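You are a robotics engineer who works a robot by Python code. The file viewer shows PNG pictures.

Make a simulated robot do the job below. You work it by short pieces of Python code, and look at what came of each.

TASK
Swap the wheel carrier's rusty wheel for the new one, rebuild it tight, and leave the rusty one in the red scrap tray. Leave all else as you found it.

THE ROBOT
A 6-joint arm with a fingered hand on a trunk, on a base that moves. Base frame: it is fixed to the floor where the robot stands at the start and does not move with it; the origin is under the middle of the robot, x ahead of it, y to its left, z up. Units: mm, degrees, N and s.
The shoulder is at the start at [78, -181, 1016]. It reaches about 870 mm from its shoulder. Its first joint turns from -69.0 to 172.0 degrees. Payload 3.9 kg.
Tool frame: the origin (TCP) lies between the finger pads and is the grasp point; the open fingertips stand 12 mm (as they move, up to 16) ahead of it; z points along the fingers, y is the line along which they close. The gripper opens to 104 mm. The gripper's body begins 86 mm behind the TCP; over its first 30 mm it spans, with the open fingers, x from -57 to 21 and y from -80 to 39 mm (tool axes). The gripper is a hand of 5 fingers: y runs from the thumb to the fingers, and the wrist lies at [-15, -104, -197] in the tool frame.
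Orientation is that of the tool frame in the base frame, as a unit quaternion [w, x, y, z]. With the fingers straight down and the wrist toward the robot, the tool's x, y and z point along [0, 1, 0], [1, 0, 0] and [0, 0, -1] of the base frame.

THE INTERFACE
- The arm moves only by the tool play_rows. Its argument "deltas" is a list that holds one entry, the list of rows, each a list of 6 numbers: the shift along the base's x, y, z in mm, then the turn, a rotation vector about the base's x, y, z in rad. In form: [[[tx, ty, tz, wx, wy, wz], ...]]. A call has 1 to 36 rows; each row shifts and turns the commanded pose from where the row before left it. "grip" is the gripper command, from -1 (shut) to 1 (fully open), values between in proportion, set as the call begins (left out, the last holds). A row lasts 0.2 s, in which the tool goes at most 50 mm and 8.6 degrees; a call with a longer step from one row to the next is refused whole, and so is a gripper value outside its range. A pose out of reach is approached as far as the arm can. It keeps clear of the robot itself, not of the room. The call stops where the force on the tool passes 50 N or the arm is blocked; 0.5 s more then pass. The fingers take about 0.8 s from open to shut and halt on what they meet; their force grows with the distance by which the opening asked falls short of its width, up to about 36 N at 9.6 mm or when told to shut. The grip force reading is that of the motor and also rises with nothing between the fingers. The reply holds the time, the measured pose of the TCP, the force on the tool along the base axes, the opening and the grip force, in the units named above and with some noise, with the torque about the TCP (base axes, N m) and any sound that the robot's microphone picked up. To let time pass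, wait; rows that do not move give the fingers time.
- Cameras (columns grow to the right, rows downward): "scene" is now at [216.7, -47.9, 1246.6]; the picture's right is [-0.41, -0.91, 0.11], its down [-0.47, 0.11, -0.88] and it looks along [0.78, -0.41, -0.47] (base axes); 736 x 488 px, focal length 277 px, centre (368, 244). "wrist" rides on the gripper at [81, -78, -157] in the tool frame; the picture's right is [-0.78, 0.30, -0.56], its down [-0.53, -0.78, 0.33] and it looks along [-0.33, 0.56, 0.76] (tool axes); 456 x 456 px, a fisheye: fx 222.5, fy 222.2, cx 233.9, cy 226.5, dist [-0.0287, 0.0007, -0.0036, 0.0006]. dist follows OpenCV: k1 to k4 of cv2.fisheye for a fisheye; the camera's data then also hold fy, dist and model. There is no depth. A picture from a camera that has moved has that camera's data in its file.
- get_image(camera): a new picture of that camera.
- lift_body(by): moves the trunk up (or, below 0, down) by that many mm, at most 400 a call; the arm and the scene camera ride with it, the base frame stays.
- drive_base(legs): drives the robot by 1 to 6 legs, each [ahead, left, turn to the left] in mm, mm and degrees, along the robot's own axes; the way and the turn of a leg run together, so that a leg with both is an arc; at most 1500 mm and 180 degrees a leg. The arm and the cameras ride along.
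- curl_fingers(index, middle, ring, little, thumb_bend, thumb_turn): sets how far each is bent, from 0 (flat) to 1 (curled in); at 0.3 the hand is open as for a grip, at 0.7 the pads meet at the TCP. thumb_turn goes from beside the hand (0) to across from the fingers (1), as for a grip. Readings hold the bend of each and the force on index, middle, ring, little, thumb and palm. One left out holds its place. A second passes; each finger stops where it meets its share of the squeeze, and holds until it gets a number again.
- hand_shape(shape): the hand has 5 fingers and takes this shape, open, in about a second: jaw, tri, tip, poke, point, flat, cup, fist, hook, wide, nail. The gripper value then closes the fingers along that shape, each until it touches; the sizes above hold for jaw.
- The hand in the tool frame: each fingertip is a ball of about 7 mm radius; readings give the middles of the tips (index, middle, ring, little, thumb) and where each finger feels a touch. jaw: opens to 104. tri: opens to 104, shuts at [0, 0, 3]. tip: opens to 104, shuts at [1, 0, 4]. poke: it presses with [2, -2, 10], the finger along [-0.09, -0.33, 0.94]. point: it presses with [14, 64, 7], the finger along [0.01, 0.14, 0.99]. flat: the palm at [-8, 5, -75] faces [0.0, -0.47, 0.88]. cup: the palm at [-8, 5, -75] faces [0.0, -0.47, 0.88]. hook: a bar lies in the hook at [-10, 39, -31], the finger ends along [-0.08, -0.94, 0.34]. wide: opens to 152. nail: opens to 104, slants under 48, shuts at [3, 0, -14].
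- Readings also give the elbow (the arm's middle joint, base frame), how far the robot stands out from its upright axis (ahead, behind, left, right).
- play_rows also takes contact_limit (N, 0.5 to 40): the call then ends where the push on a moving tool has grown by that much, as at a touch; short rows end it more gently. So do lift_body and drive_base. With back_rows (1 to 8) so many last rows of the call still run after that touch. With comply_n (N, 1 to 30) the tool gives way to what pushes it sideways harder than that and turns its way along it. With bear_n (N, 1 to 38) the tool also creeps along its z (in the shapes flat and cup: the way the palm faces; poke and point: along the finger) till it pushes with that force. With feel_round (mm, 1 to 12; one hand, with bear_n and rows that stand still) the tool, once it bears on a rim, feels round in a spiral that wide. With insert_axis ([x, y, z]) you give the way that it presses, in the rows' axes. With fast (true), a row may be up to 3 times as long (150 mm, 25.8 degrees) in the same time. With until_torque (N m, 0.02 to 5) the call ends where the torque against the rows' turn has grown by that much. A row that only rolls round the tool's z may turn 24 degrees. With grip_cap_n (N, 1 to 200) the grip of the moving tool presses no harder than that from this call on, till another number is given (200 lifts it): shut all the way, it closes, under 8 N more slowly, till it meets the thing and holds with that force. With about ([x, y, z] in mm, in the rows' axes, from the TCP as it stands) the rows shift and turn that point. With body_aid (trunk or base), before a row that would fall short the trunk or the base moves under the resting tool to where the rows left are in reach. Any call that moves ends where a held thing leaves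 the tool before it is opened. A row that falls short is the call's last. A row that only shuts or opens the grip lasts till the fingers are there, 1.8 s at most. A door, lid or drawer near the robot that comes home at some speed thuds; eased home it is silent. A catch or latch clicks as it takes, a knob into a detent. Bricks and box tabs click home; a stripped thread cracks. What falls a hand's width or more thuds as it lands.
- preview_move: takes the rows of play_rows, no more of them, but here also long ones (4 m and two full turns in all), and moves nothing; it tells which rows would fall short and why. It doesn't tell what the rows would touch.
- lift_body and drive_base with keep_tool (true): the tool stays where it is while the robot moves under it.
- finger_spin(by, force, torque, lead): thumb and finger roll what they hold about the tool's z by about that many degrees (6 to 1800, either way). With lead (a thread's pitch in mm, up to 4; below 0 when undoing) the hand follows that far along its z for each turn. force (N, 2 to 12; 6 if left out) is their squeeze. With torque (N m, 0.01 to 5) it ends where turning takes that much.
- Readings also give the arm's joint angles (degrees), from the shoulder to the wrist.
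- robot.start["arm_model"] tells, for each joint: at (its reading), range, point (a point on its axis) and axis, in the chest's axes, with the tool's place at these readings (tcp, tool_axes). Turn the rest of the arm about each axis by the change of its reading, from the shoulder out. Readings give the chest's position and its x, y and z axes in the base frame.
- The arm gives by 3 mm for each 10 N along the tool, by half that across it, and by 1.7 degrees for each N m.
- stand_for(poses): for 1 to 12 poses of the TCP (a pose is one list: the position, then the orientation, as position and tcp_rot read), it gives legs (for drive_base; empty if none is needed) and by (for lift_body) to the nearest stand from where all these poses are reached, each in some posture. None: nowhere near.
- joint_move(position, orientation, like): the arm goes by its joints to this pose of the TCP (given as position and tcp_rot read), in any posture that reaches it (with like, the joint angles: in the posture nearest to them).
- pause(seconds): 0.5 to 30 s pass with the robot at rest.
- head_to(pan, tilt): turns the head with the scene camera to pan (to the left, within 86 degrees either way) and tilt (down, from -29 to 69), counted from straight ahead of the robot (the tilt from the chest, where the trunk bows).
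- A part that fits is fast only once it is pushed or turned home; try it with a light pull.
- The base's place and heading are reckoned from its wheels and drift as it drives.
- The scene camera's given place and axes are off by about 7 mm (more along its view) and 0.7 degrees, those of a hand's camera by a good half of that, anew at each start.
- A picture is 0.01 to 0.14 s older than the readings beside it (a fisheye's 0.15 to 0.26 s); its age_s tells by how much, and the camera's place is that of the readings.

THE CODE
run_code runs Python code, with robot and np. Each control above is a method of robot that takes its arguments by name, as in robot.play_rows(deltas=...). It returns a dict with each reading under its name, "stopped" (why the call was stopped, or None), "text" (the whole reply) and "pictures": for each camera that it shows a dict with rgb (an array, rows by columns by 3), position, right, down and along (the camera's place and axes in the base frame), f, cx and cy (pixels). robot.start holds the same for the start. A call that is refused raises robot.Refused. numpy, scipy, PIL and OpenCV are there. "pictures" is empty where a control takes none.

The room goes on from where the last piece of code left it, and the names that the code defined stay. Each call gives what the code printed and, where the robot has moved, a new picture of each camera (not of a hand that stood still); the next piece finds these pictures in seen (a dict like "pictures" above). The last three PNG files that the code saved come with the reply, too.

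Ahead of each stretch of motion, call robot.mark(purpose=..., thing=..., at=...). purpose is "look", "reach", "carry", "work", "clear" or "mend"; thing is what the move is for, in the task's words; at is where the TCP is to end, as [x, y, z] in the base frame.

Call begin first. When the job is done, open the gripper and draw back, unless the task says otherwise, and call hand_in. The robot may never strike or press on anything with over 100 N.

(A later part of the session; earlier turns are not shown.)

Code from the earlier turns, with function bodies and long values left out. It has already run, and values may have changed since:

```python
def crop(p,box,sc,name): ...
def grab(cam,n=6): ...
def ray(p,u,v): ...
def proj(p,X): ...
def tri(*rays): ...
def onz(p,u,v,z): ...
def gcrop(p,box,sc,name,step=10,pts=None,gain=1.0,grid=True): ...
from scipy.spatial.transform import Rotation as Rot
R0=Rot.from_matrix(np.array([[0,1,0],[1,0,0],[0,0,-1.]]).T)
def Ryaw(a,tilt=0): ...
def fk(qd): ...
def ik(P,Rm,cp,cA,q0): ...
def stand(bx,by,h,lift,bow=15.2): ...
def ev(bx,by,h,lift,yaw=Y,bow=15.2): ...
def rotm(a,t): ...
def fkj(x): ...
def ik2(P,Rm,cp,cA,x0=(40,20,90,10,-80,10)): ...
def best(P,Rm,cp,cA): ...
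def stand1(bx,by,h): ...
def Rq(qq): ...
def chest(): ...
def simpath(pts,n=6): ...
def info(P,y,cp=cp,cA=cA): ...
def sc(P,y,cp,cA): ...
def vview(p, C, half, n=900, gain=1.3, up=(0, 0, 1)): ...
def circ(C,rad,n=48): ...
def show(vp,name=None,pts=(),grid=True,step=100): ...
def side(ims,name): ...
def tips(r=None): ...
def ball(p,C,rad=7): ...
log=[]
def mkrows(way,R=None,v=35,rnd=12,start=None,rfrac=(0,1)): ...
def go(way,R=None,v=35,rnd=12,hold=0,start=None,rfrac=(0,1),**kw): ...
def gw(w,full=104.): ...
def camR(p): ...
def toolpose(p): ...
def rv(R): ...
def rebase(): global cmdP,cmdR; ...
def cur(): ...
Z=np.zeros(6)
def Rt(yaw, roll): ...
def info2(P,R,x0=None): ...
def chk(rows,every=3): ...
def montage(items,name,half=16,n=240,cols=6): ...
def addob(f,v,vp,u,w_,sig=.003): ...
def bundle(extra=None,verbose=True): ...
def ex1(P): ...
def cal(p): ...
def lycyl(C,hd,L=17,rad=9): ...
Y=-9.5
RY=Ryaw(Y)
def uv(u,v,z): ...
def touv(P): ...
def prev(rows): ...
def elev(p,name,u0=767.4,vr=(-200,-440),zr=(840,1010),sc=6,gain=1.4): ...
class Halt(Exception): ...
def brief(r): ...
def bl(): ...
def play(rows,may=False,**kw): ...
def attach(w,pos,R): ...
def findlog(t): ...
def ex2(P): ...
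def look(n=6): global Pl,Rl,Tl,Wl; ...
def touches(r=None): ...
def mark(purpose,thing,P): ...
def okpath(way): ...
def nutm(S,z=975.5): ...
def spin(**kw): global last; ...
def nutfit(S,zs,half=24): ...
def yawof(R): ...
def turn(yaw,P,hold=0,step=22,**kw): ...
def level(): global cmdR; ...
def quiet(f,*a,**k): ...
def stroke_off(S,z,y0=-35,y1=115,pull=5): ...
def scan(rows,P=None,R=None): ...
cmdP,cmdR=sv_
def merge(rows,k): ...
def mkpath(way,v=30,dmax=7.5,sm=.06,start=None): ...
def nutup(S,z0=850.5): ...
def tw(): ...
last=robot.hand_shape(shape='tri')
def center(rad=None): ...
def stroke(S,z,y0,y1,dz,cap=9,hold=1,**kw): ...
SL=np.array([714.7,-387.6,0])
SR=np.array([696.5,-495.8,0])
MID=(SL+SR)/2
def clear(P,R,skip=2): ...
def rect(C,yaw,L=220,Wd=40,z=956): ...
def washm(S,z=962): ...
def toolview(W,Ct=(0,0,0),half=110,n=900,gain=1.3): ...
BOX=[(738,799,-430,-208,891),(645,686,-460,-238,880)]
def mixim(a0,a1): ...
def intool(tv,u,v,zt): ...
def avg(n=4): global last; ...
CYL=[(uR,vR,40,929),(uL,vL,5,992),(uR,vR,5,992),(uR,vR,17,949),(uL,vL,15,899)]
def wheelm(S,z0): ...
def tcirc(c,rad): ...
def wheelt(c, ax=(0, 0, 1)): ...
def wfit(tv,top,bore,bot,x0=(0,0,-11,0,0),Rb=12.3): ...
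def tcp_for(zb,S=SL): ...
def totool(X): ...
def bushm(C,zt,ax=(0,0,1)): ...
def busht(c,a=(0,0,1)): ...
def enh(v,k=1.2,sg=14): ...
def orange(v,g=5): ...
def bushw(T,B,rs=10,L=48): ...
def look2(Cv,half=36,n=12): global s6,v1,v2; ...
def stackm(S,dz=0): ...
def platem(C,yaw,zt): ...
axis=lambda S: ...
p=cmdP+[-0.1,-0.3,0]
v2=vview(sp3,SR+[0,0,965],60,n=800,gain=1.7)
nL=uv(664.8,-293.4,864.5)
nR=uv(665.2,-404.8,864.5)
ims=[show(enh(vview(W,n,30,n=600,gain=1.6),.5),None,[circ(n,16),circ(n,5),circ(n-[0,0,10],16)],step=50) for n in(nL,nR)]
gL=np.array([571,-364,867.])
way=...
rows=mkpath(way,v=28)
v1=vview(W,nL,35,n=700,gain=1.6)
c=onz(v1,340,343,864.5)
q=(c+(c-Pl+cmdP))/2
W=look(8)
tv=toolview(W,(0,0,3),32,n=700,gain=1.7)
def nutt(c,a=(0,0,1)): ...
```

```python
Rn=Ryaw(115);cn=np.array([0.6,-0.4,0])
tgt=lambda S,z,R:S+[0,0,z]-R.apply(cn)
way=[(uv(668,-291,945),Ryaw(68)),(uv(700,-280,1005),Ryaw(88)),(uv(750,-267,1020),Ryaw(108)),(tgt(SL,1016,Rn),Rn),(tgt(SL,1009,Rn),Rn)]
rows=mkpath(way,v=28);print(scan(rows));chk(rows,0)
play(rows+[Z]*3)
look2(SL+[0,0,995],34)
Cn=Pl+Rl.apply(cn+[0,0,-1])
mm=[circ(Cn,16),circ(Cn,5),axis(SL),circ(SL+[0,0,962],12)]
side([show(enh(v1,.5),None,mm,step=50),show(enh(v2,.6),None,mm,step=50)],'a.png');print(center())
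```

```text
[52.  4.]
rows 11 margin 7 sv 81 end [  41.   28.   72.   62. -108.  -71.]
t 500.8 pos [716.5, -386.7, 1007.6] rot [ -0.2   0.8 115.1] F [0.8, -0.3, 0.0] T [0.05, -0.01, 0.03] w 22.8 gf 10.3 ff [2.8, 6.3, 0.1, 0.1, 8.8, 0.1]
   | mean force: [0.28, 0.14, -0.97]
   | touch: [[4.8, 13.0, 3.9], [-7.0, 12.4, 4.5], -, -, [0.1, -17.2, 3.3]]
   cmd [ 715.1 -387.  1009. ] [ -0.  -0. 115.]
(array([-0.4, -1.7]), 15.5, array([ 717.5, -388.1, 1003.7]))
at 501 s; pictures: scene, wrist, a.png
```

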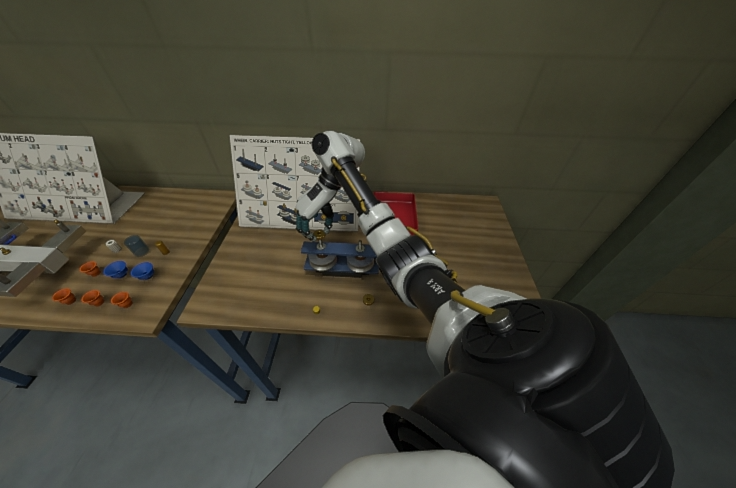

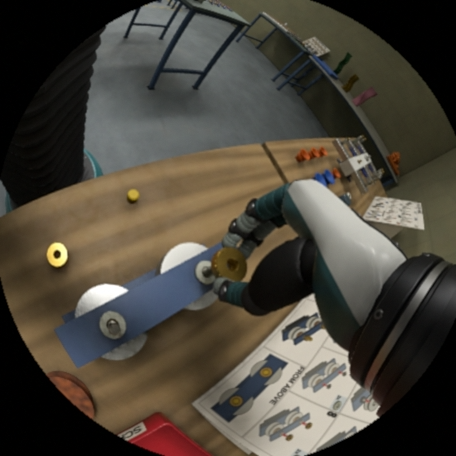

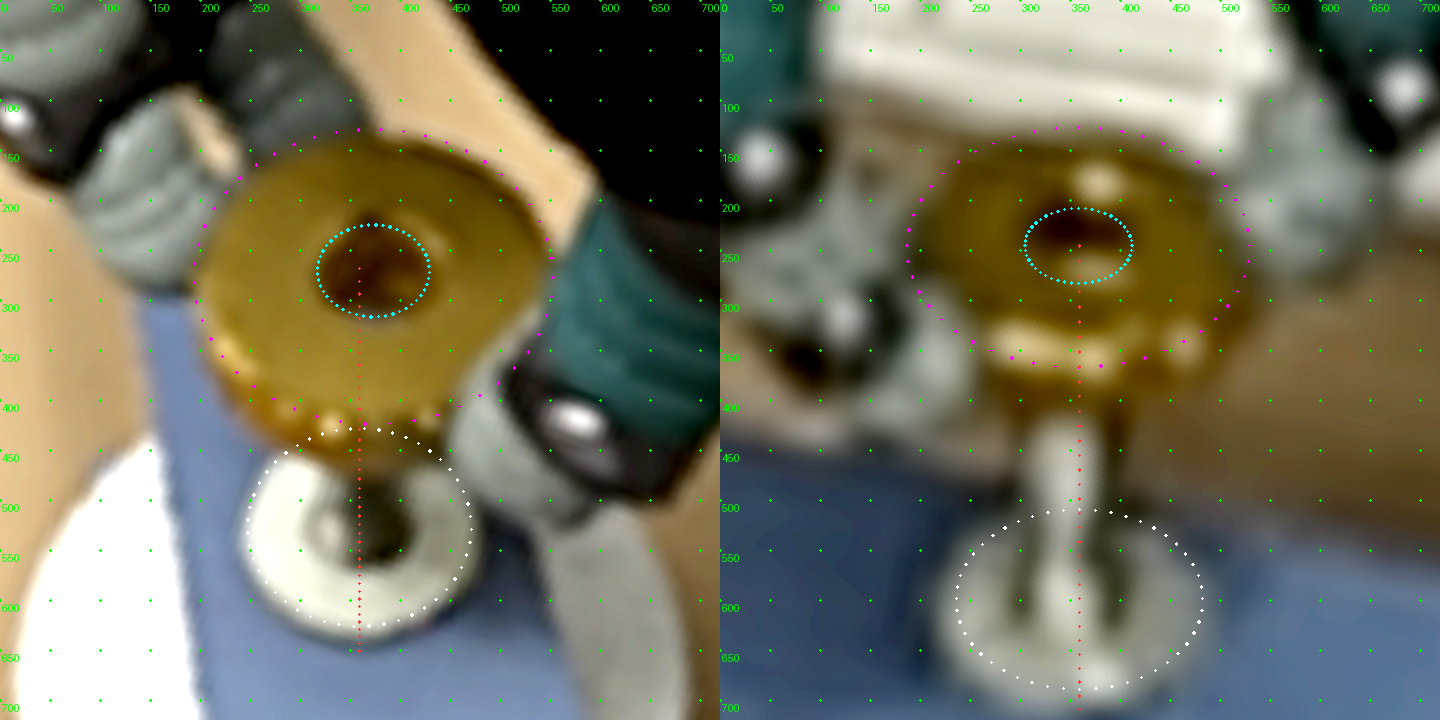

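```python
p=cmdP+[-0.3,1.1,0];p[2]=0
go([p+[0,0,1008]],v=2)
r=go([p+[0,0,998],p+[0,0,977]],v=3,contact_limit=2.5,hold=1,may=True)
print(r['stopped'])
look2(SL+[0,0,978],34)
Cn=Pl+Rl.apply(cn+[0,0,-1])
mm=[circ(Cn,16),circ(Cn,5),axis(SL),circ(SL+[0,0,991],4.5)]
side([show(enh(v1,.5),None,mm,step=50),show(enh(v2,.6),None,mm,step=50)],'a.png');print(center())
```

```text
t 501.9 pos [713.6, -385.7, 1007.7] rot [ -0.2   0.8 115.1] F [0.0, -0.6, -1.7] T [0.0, 0.0, 0.02] w 23.5 gf 10.2 ff [2.9, 7.2, 0.0, 0.0, 9.4, 0.0]
   | touch: [[4.7, 13.4, 4.1], [-6.6, 13.0, 3.9], -, -, [-0.7, -16.4, 3.1]]
   cmd [ 714.8 -385.9 1008. ] [ -0.  -0. 115.]
t 503.9 pos [715.2, -384.9, 1001.8] rot [ -0.3   0.7 115.1] F [0.8, 0.8, 0.8] T [0.02, 0.02, -0.01] w 23.5 gf 10.1 ff [2.9, 6.7, 0.0, 0.1, 9.4, 0.1]
   | touch: [[4.8, 13.0, 4.1], [-7.0, 11.9, 3.9], -, -, [-0.2, -17.8, 3.4]]
   | stopped in row 7: the force on the tool changed by as much as was asked; the commanded pose now lies on the row's line, as far along as the tool got
   cmd [ 715.2 -384.9 1001.8] [ -0.29   0.68 115.07]
stopped in row 7: the force on the tool changed by as much as was asked; the commanded pose now lies on the row's line, as far along as the tool got
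(array([ 0.3, -2.1]), 15.7, array([ 715.8, -386.9,  998. ]))
at 504 s; pictures: scene, wrist, a.png
```

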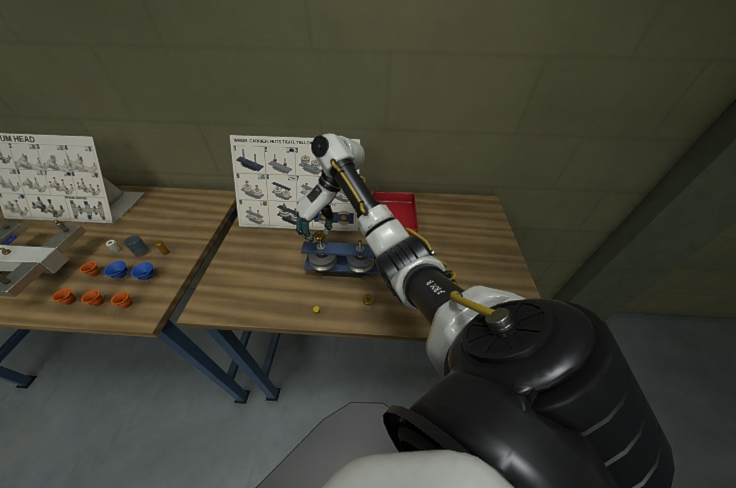

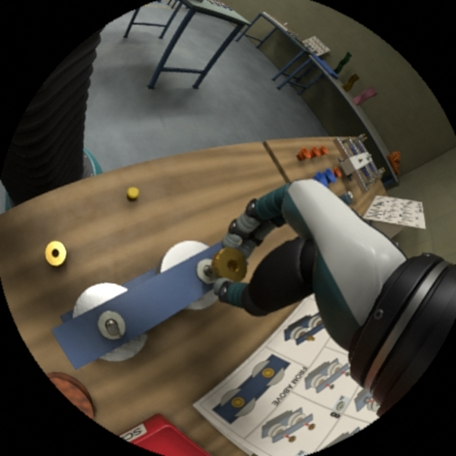

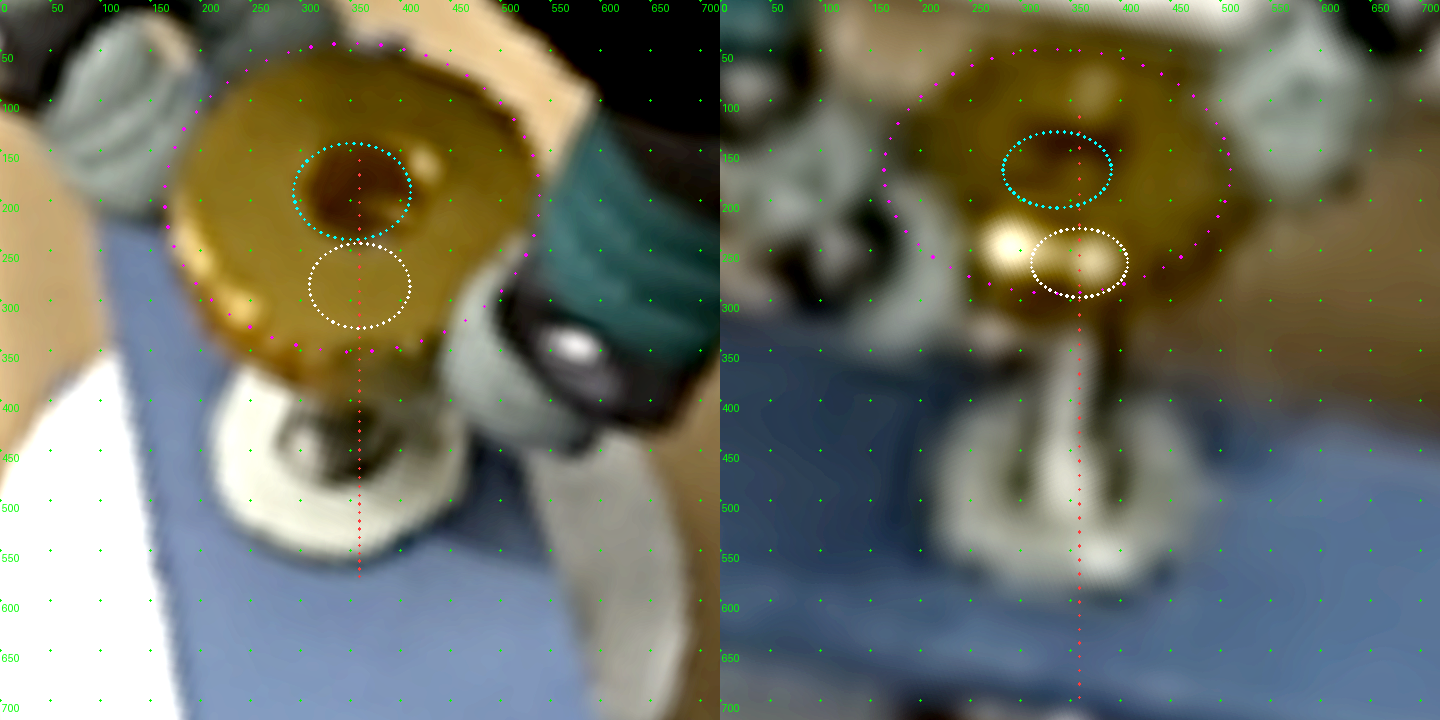

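```python
r=play([np.r_[-0.45,0.2,0,0,0,0]]*3+[Z]*5,bear_n=2.5,may=True)
print(r['text'][-400:])
look2(SL+[0,0,978],34)
Cn=Pl+Rl.apply(cn+[0,0,-1])
mm=[circ(Cn,16),circ(Cn,5),axis(SL),circ(SL+[0,0,991],4.5)]
side([show(enh(v1,.5),None,mm,step=50),show(enh(v2,.6),None,mm,step=50)],'a.png');print(center())
```

```text
t 505.8 pos [714.1, -384.8, 995.6] rot [ -0.2   0.8 115.1] F [-0.4, -0.9, -0.1] T [0.03, 0.03, 0.01] w 23.4 gf 9.5 ff [3.0, 6.7, 0.1, 0.0, 9.3, 0.0]
   | mean force: [0.11, -0.01, -0.8]
   | touch: [[4.6, 13.5, 4.0], [-7.5, 12.4, 4.3], -, -, [0.1, -16.4, 3.5]]
   cmd [ 714.1 -384.8  995.6] [ -0.19   0.77 115.07]
8, 61.0, -107.4, -71.2]
elbow: [475.7, -564.5, 1130.9]
joints allow a turn about the tool's z of: [190.0, -10.0]
trunk travel left (down, up): [-438.0, 19.0]
robot x, y, heading: [94.1, -440.9, 38.0]
stands out: [589.0, 293.0, 284.0, 491.0]
chest position: [75.5, -460.1, 1335.5]
chest axes: [[0.7876, 0.6162, -0.0029], [-0.6162, 0.7876, 0.0033], [0.0043, -0.0008, 1.0]]
head pan, tilt: [-44.0, 47.0]
(array([-0.2, -1.1]), 15.3, array([ 714.7, -385.7,  991.7]))
at 506 s; pictures: scene, wrist, a.png
```

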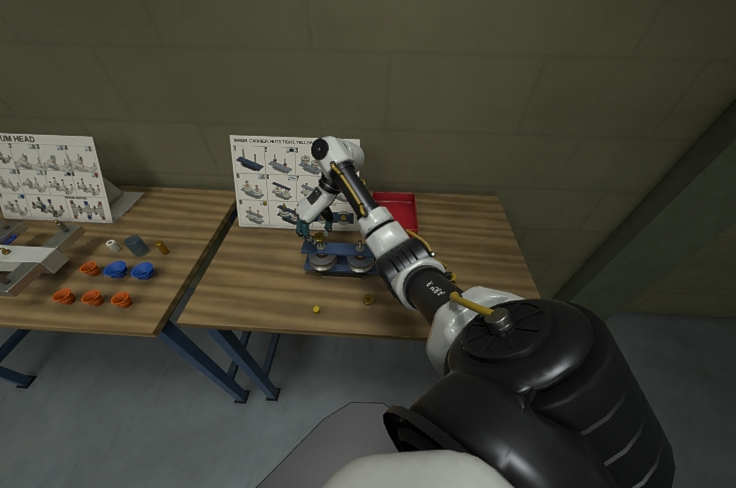

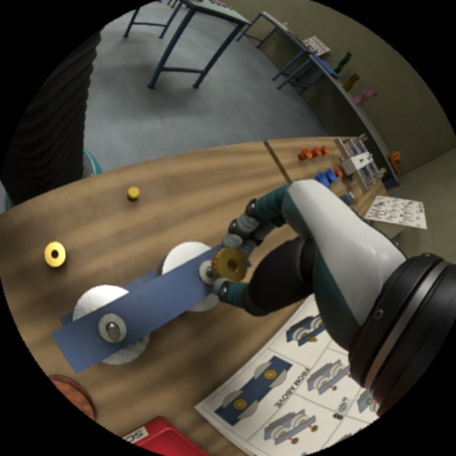

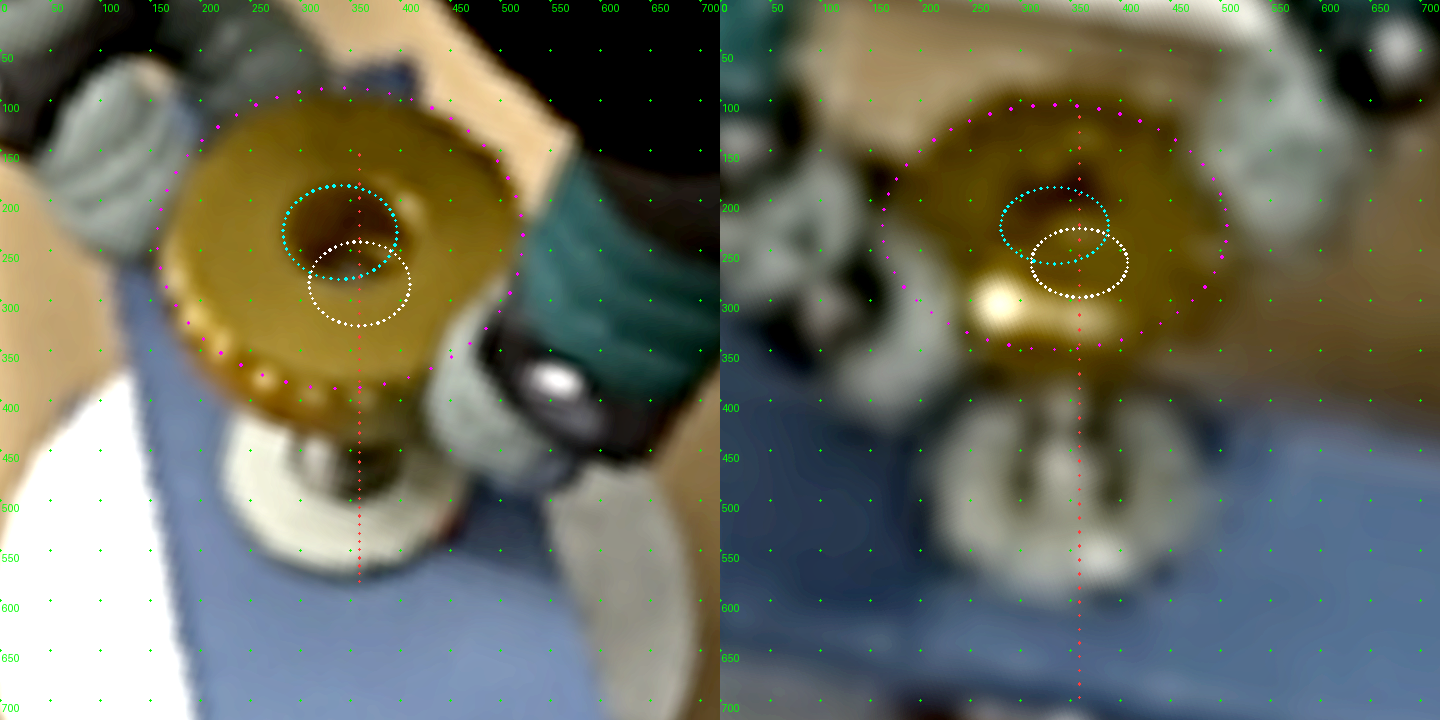

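```python
cmdP=np.array([713.45,-385.3,995.6]);cmdR=Ryaw(115)
r=go([cmdP+[0,0,-19]],v=3,contact_limit=3.5,hold=1,may=True)
zz=cmdP[2];cmdP=np.array([713.45,-385.3,zz]);cmdR=Ryaw(115)
for e in log:
    if 'cmdP' in e and np.linalg.norm(e['cmdP'][:2]-SL[:2])<4 and 965<e['cmdP'][2]<985 and e['grasp_force']>5 and e['time']<400:
        print(e['time'],e['cmdP'].round(1),round(yawof(e['cmdR'])),e['position'],e.get('mean force',e['contact_force']),e['torque'])
```

```text
t 508.6 pos [714.5, -385.5, 978.8] rot [ -0.4   0.8 115.1] F [0.2, -1.3, 0.1] T [-0.03, 0.01, 0.02] w 23.4 gf 9.7 ff [2.6, 6.4, 0.1, 0.0, 10.0, 0.0]
   | touch: [[4.6, 13.0, 3.8], [-7.6, 13.4, 3.0], -, -, [-0.1, -17.0, 2.7]]
   | stopped in row 11: the force on the tool changed by as much as was asked; the commanded pose now lies on the row's line, as far along as the tool got
   cmd [ 714.5 -385.5  978.8] [ -0.39   0.77 115.07]
258.0 [ 716.3 -387.2  972.5] -42 [715.4, -390.7, 973.1] [0.0, -0.29, 0.17] [0.0, -0.09, 0.01]
260.4 [ 716.3 -387.2  972.5] -22 [715.8, -390.5, 973.2] [-1.2, -1.5, 0.4] [-0.05, -0.01, -0.03]
262.3 [ 716.2 -387.6  973.1] 115 [716.2, -387.3, 972.6] [4.7, 4.1, 1.4] [0.04, 0.0, 0.01]
268.6 [ 716.2 -387.6  973.2] -42 [714.0, -388.0, 972.2] [0.58, 0.13, 0.14] [0.0, 0.0, -0.01]
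271.1 [ 716.2 -387.6  973.8] 115 [714.6, -388.5, 974.0] [-1.0, 1.4, -1.4] [0.02, 0.01, -0.02]
276.3 [ 716.2 -387.6  973.8] -42 [714.3, -389.0, 974.7] [0.45, -0.51, 0.21] [0.02, -0.01, -0.02]
278.6 [ 716.2 -387.6  974.5] 115 [716.1, -385.6, 974.2] [3.2, 2.5, 0.5] [0.02, -0.02, -0.04]
284.5 [ 716.2 -387.6  974.5] -42 [713.0, -388.0, 974.6] [0.45, 0.03, 0.15] [0.0, 0.03, 0.02]
286.7 [ 716.2 -387.6  975.1] 115 [715.3, -389.1, 975.7] [0.6, -0.3, 1.3] [0.02, -0.02, -0.03]
291.9 [ 716.2 -387.6  975.1] -42 [716.2, -387.7, 975.0] [-0.33, -0.1, -0.18] [0.05, -0.02, -0.01]
294.1 [ 716.2 -387.6  975.8] 115 [716.3, -387.0, 976.8] [2.5, 2.5, 0.1] [0.01, 0.0, -0.04]
300.0 [ 716.2 -387.6  975.8] -42 [714.7, -388.8, 976.2] [0.81, 0.05, 0.3] [-0.01, -0.02, 0.0]
302.2 [ 716.2 -387.6  976.4] 115 [714.7, -387.3, 977.7] [-0.9, 1.2, 2.8] [-0.01, -0.03, -0.05]
307.2 [ 716.2 -387.6  976.4] -42 [715.2, -389.7, 977.9] [0.35, -0.37, 0.09] [-0.03, -0.01, 0.02]
309.5 [ 716.2 -387.6  977.1] 115 [715.2, -386.6, 978.2] [3.0, 4.2, 1.0] [0.04, 0.04, -0.03]
315.3 [ 716.2 -387.6  977.1] -42 [714.5, -390.6, 977.1] [0.55, -0.28, 0.26] [0.01, -0.01, 0.03]
317.5 [ 716.2 -387.6  977.7] 115 [714.8, -385.8, 978.1] [2.3, 2.4, -1.4] [0.02, 0.01, -0.04]
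323.4 [ 714.7 -387.6  977.5] -42 [712.8, -388.4, 977.0] [-0.33, 0.07, 0.06] [0.0, 0.01, 0.03]
325.8 [ 714.7 -387.6  978.2] 115 [715.4, -387.1, 978.3] [6.3, 1.7, 1.1] [0.02, 0.0, -0.02]
332.4 [ 714.7 -387.6  978.2] -42 [714.1, -388.6, 979.6] [0.23, 0.24, -0.02] [0.0, 0.03, -0.06]
334.6 [ 714.7 -387.6  978.8] 115 [714.4, -388.4, 980.0] [3.8, 0.1, 0.4] [0.03, 0.03, 0.0]
335.8 [ 714.7 -387.6  984.8] 115 [713.5, -387.7, 984.1] [4.8, 1.1, -2.1] [0.01, 0.05, -0.04]
at 509 s; pictures: scene, wrist
```

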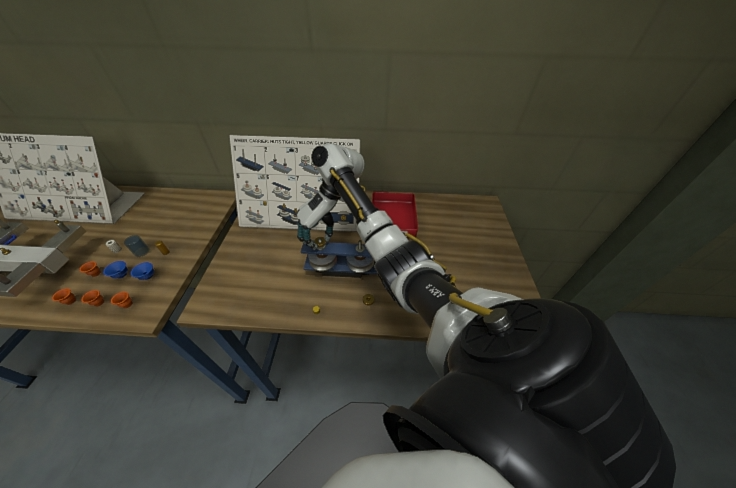

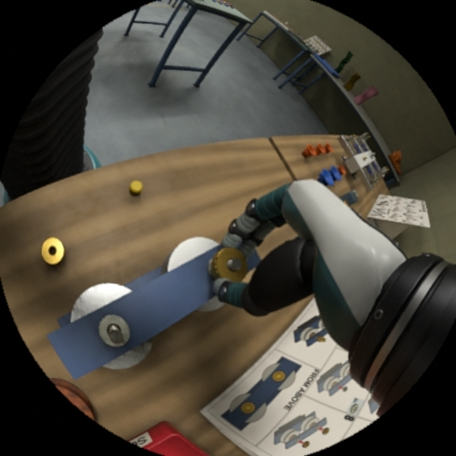

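```python
mark('work','left nut',SL+[0,0,973])
SLc=np.array([715.0,-387.3,0])
r=turn(-42,SLc+[0,0,977.4],hold=2,may=True,until_torque=0.15)
print(r['stopped'],center())
def nutz(S,zs,half=26):
    W=look(8);v=enh(vview(W,S+[0,0,978],half,n=560,gain=1.7),.5)
    side([show(v,None,[circ(S+[0,0,z],16),circ(S+[0,0,z-10],16),circ(S+[0,0,991],4.5)],step=50) for z in zs],'a.png');return v
nutz(SL,(976,979,982))
```

```text
t 510.8 pos [716.1, -387.5, 979.0] rot [  1.    0.  -42.2] F [-0.1, -2.8, 2.5] T [-0.03, 0.0, 0.06] w 22.1 gf 10.1 ff [2.7, 8.0, 0.1, 0.0, 9.2, 0.0]
   | mean force: [-0.84, -2.86, 2.11]
   | touch: [[5.2, 12.8, 3.5], [-8.4, 12.5, 4.2], -, -, [-1.2, -15.8, 3.8]]
   cmd [ 715.  -387.3  977.4] [  0.   0. -42.]
None (array([-1.3, -0.8]), 15.0, array([ 714.7, -387.9,  975.2]))
at 511 s; pictures: scene, wrist, a.png
```

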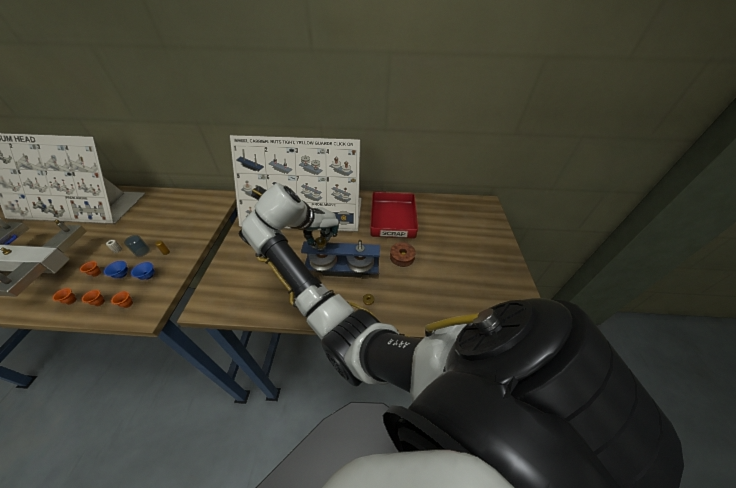

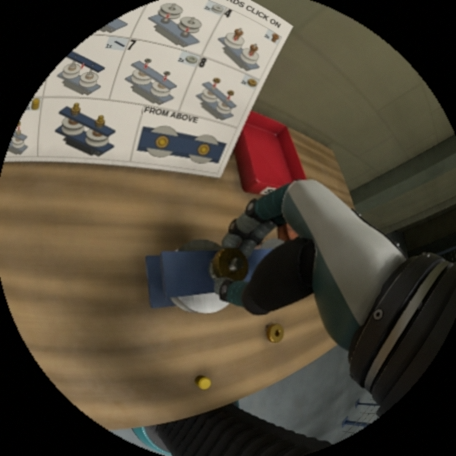

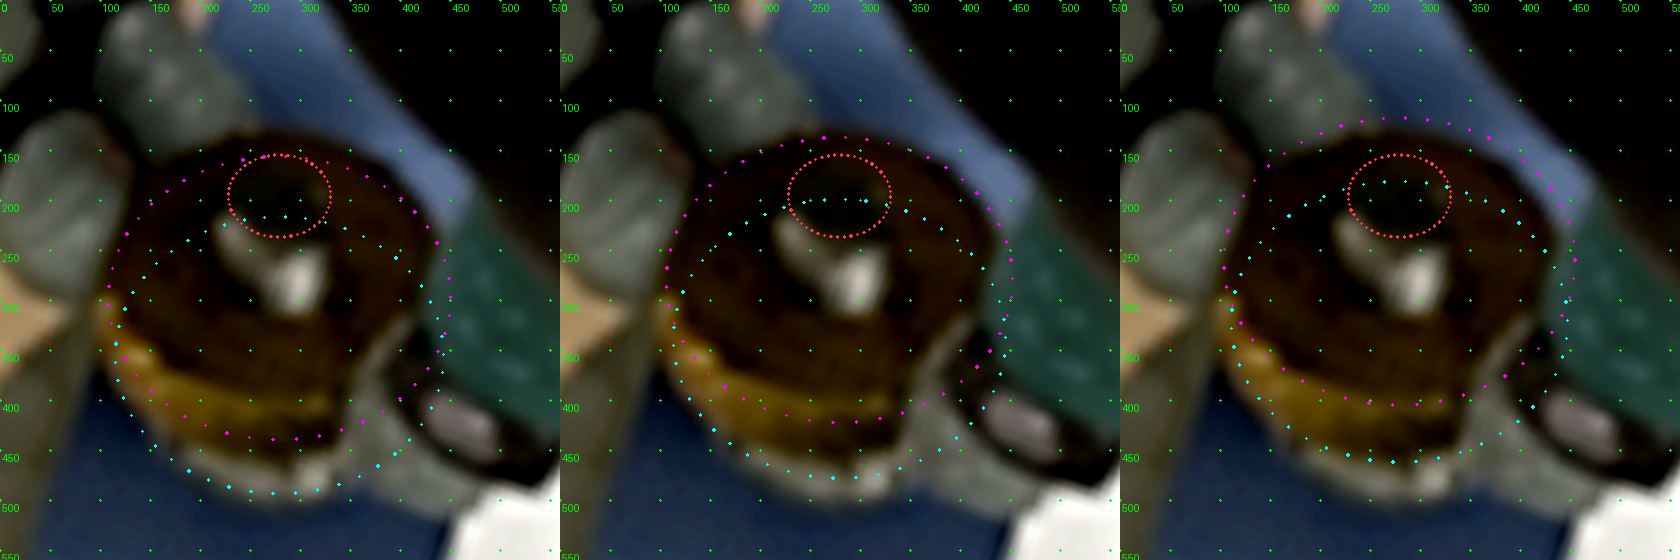

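```python
def cw(S,z,y0,y1,dz=-1.0,cap=10,tq=0.15,S0=None):
    S0=S if S0 is None else S0
    quiet(play,[Z],grip=gw(40),may=True)
    quiet(turn,y0,S0+[0,0,z])
    quiet(play,[Z],grip=-1,grip_cap_n=cap);c0=center();f0=last['finger forces'];T0=last['torque']
    r=quiet(turn,y1,S+[0,0,z+dz],hold=1,may=True,until_torque=tq)
    print('t',r['time'],'z',z,'c0',c0 and c0[:2],'ff0',f0,'| F',r['contact_force'],'T',r['torque'],'ff',r['finger forces'],'pos',r['position'],'yaw',round(yawof(Rq(r['tcp_rot']))),r['stopped'],[l for l in r['text'].split('\n') if 'sound' in l or 'hear' in l])
    return r
zL=977.6
for i in range(3):
    r=cw(SLc,zL,115,-42);zL-=0.65
    if r['stopped']:break
nutz(SL,(976,978,980))
```

```text
t 518.8 z 977.6 c0 (array([ 2.2, -0.1]), 15.2) ff0 [3.6, 3.3, 0.1, 0.0, 7.4, 0.0] | F [-4.4, -3.9, 2.4] T [0.0, 0.01, 0.05] ff [4.6, 5.7, 0.1, 0.1, 11.0, 0.1] pos [714.3, -388.5, 977.2] yaw -42 None []
t 526.3 z 976.95 c0 (array([0.9, 0.8]), 15.5) ff0 [2.6, 2.0, 0.0, 0.0, 4.4, 0.0] | F [-3.2, -2.7, 1.4] T [0.01, 0.03, 0.03] ff [5.1, 4.4, 0.0, 0.1, 9.5, 0.0] pos [713.8, -388.5, 975.8] yaw -42 None []
t 534.3 z 976.3000000000001 c0 (array([ 1.7, -0.6]), 15.5) ff0 [4.1, 3.9, 0.0, 0.0, 8.1, 0.0] | F [-3.2, -1.7, 0.5] T [-0.01, 0.03, 0.07] ff [3.3, 5.5, 0.0, 0.0, 9.7, 0.0] pos [715.3, -387.9, 976.5] yaw -42 None []
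at 534 s; pictures: scene, wrist, a.png
```

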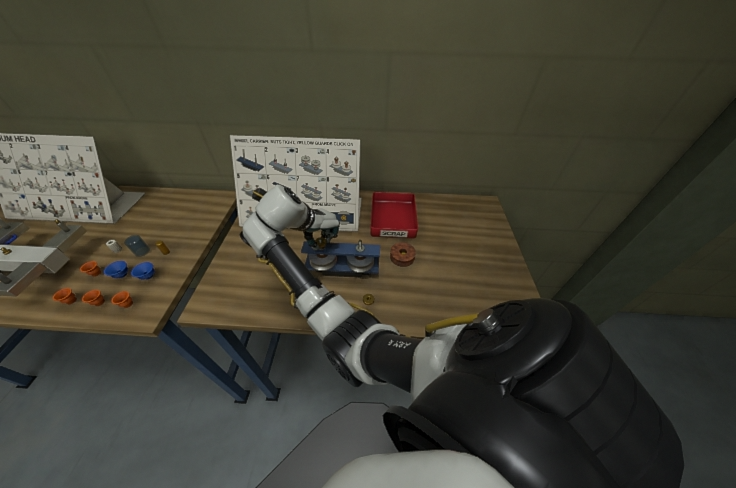

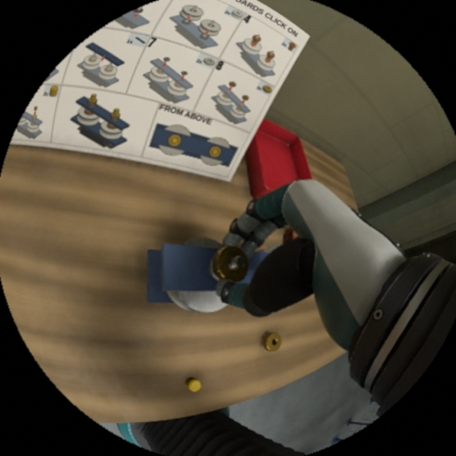

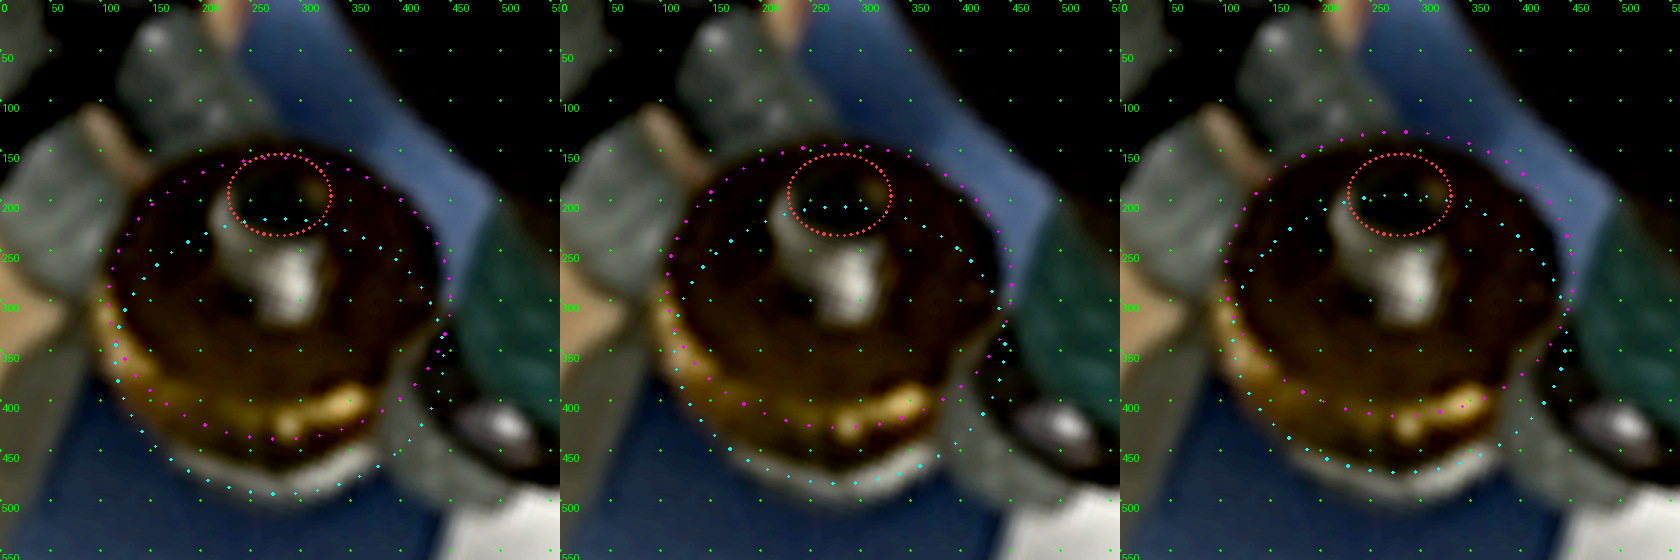

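```python
for i in range(7):
    r=cw(SLc+[-0.7,-0.5,0],zL,115,-42,dz=-0.8,S0=SLc+[0.3,0.3,0]);zL-=0.65
    if r['stopped']:break
nutz(SL,(974,976,978))
```

```text
t 543.1 z 975.6500000000001 c0 (array([2.4, 0.5]), 14.6) ff0 [5.1, 2.9, 0.0, 0.0, 7.4, 0.0] | F [-2.3, -1.4, 1.0] T [-0.02, -0.06, 0.07] ff [5.6, 3.7, 0.0, 0.0, 9.9, 0.0] pos [713.9, -388.8, 972.5] yaw -42 None []
t 551.4 z 975.0000000000001 c0 (array([1.9, 0.4]), 16.1) ff0 [3.3, 2.8, 0.1, 0.0, 6.4, 0.0] | F [-2.0, 1.2, -0.3] T [-0.02, 0.03, 0.03] ff [3.4, 3.7, 0.0, 0.1, 8.9, 0.0] pos [715.5, -388.6, 972.9] yaw -42 None []
t 559.1 z 974.3500000000001 c0 (array([ 0.8, -0.4]), 14.8) ff0 [2.3, 2.7, 0.1, 0.1, 5.2, 0.0] | F [-2.1, -0.9, 0.9] T [0.0, 0.0, 0.03] ff [4.1, 4.3, 0.0, 0.1, 9.9, 0.0] pos [714.3, -388.1, 974.3] yaw -42 None []
t 566.2 z 973.7000000000002 c0 (array([2.4, 1.5]), 15.7) ff0 [2.7, 2.9, 0.0, 0.1, 5.9, 0.0] | F [-4.2, -0.4, 1.3] T [0.02, 0.01, 0.02] ff [3.9, 4.1, 0.0, 0.0, 9.7, 0.0] pos [711.5, -388.3, 971.9] yaw -42 None []
t 573.7 z 973.0500000000002 c0 (array([ 0.6, -0.7]), 15.3) ff0 [1.7, 1.9, 0.1, 0.0, 3.9, 0.0] | F [-2.1, 1.1, -0.3] T [-0.05, 0.0, 0.02] ff [3.7, 5.0, 0.0, 0.0, 9.2, 0.0] pos [716.1, -388.0, 971.5] yaw -42 None []
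t 581.5 z 972.4000000000002 c0 (array([2.4, 1. ]), 15.4) ff0 [4.5, 4.3, 0.0, 0.0, 8.9, 0.0] | F [-6.4, -3.6, 1.3] T [0.02, 0.03, 0.19] ff [4.3, 1.0, 0.1, 0.1, 12.9, 0.0] pos [710.9, -393.9, 970.5] yaw -37 stopped in row 9: the torque grew by the amount asked; the commanded pose is now the measured one []
at 582 s; pictures: scene, wrist, a.png
```

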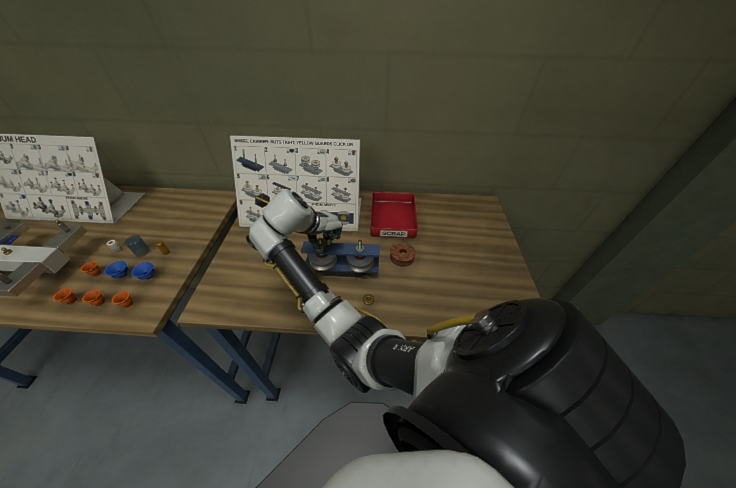

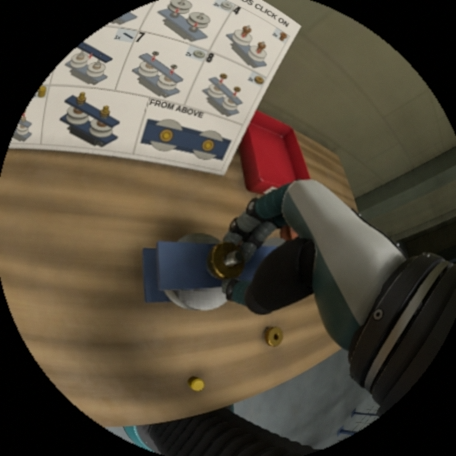

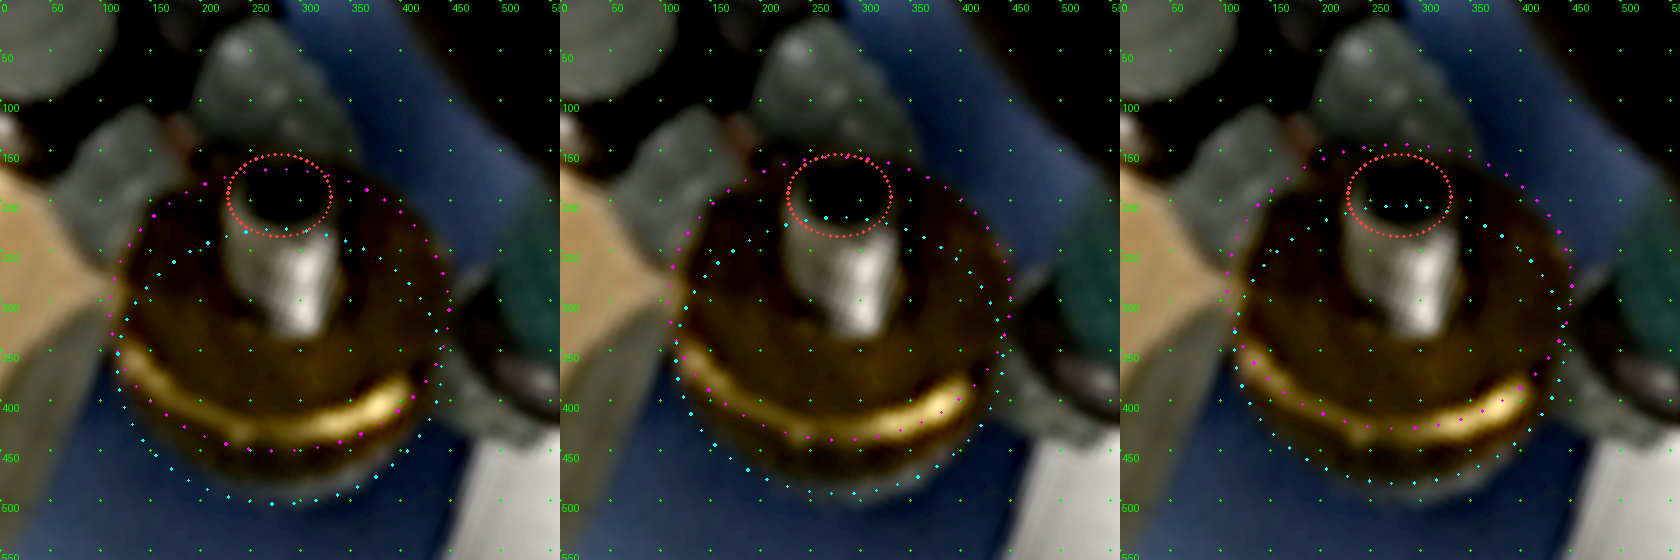

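```python
def snug(S,z,y0,cap=18,tq=0.28,amax=48,da=3):
    quiet(play,[Z],grip=gw(42),may=True)
    rebase();quiet(go,[S+[0,0,z]],Ryaw(y0),v=6,hold=1)
    quiet(play,[Z,Z,Z],grip=-1,grip_cap_n=cap);print('grip',center(),last['finger forces'],last['contact_force'],last['torque'],round(yawof(Rq(last['tcp_rot'])),1))
    r=play([np.r_[0,0,0,0,0,-np.radians(da)]]*int(amax/da),may=True,until_torque=tq)
    print([l for l in r['text'].split('\n') if not any(l.startswith(k) for k in('joint','chest','robot','stands','trunk','head','elbow','bend','fingertips'))])
    return r
r=snug(SLc+[-0.3,-0.3,0],973.0,0)
avg(2);print(center())
nutz(SL,(974,976,978))
```

```text
grip (array([ 0. , -2.4]), 15.4, array([ 713.5, -387. ,  969.6])) [8.3, 7.0, 0.0, 0.0, 15.0, 0.1] [0.9, -1.1, -0.6] [0.02, 0.0, 0.02] -0.0
t 592.9 pos [717.4, -385.6, 972.4] rot [  0.   -0.3 -37.6] F [3.7, 1.0, 0.0] T [-0.01, -0.03, 0.25] w 20.2 gf 17.4 ff [8.7, 11.3, 0.0, 0.0, 14.2, 0.0]
   | touch: [[5.3, 9.5, 3.2], [-8.4, 13.7, 3.7], -, -, [0.5, -15.0, 1.5]]
   | stopped in row 15: the torque grew by the amount asked; the commanded pose is now the measured one
   cmd [ 717.4 -385.6  972.4] [  0.    -0.33 -37.64]
['time: 592.9', 'position: [717.4, -385.6, 972.4]', 'tcp_rot: [0.002, 0.897, 0.441, 0.002]', 'contact_force: [3.7, 1.0, 0.0]', 'torque: [-0.01, -0.03, 0.25]', 'grip_width: 20.2', 'grasp_force: 17.4', 'shape: tri', 'finger forces: [8.7, 11.3, 0.0, 0.0, 14.2, 0.0]', 'touch: [[5.3, 9.5, 3.2], [-8.4, 13.7, 3.7], -, -, [0.5, -15.0, 1.5]]', 'stopped in row 15: the torque grew by the amount asked; the commanded pose is now the measured one']
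F [ 3.44 -0.26 -0.13] T [-0.035  0.     0.24 ] P [ 717.4 -385.5  972.4]
(array([-4.8, -1.1]), 15.5, array([ 713.6, -388.6,  969.5]))
at 594 s; pictures: scene, wrist, a.png
```

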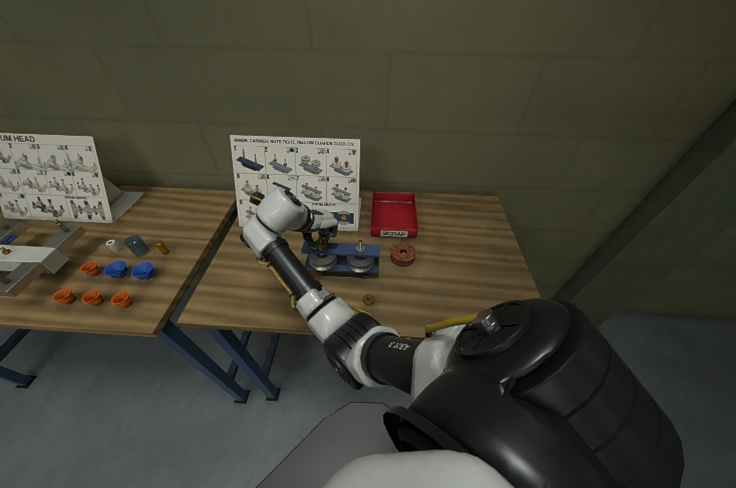

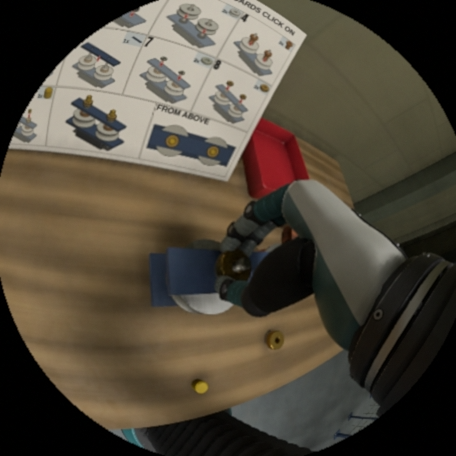

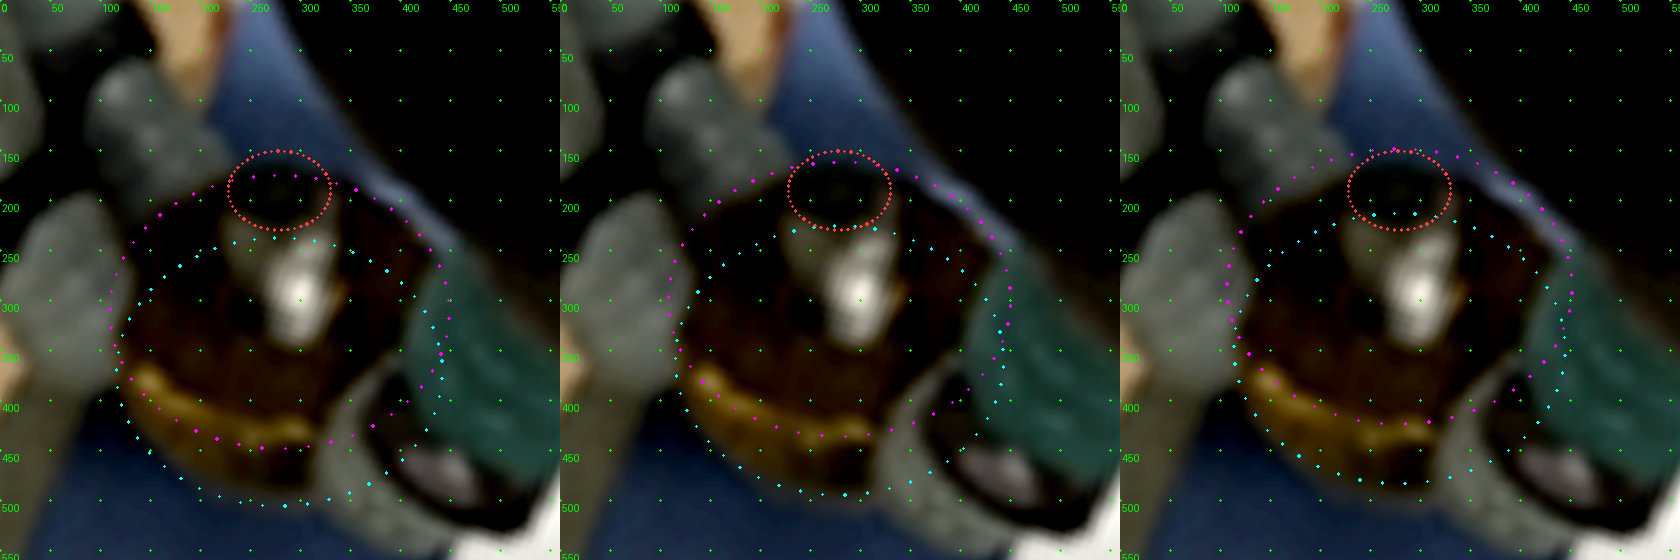

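```python
CYL[:]=[(768.8,-374.0,40,929),(768.9,-264.3,40,929),(768.9,-264.3,5,992),(768.8,-374.0,5,992),(768.9,-264.3,16,977)]
nR=np.array([589.0,-508.5,864.5])
for yw in (20,45,70,90,115):
    way=[(SL+[0,0,1006],Ryaw(-35)),(uv(715,-305,1000),Ryaw(-35+(yw+35)*.3)),(uv(668,-385,940),Ryaw(-35+(yw+35)*.8)),(nR+[0,0,38],Ryaw(yw)),(nR+[0,0,22],Ryaw(yw))]
    rows=mkpath(way,v=30)
    w2=[(nR+[0,0,0],Ryaw(yw)),(nR+[0,0,30],Ryaw(yw)),(uv(668,-400,945),Ryaw(yw+(115-yw)*.4)),(uv(705,-388,1005),Ryaw(yw+(115-yw)*.85)),(uv(752,-377,1018),Ryaw(115)),(SR+[0,0,1014],Ryaw(115)),(SR+[0,0,1009],Ryaw(115))]
    rows2=mkpath(w2,v=30,start=way[-1])
    print(yw,okpath(way),okpath(way+w2),scan(rows2,*way[-1]),[clear(*w)[0] for w in way],end=' ');chk(rows+rows2,0)
```

```text
20 ok   -  [42. 18.] [array([167.,  39.]), array([161.,  43.]), array([101.,  32.]), array([64., 22.]), array([48., 20.])] rows 30 margin -50 sv 0 end [  25.   48.   84.   84. -102.  -70.]
45 ok   -  [42.  8.] [array([167.,  39.]), array([161.,  39.]), array([101.,  29.]), array([64., 15.]), array([48.,  8.])] rows 30 margin -50 sv 0 end [ -63.  140.   66.  200.  -61. -124.]
70 ok  ok  [42.  4.] [array([167.,  39.]), array([161.,  36.]), array([101.,  28.]), array([64., 14.]), array([48.,  5.])] rows 30 margin 13 sv 26 end [  25.   48.   84.   84. -102.  -70.]
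90 ok  ok  [42. 16.] [array([167.,  39.]), array([161.,  34.]), array([101.,  30.]), array([64., 22.]), array([48., 16.])] rows 32 margin 13 sv 33 end [  25.   48.   84.   84. -102.  -70.]
115 ok  ok  [42. 16.] [array([167.,  39.]), array([161.,  31.]), array([101.,  37.]), array([64., 36.]), array([48., 21.])] rows 35 margin 13 sv 42 end [  25.   48.   84.   84. -102.  -70.]
at 594 s; pictures: scene, wrist
```

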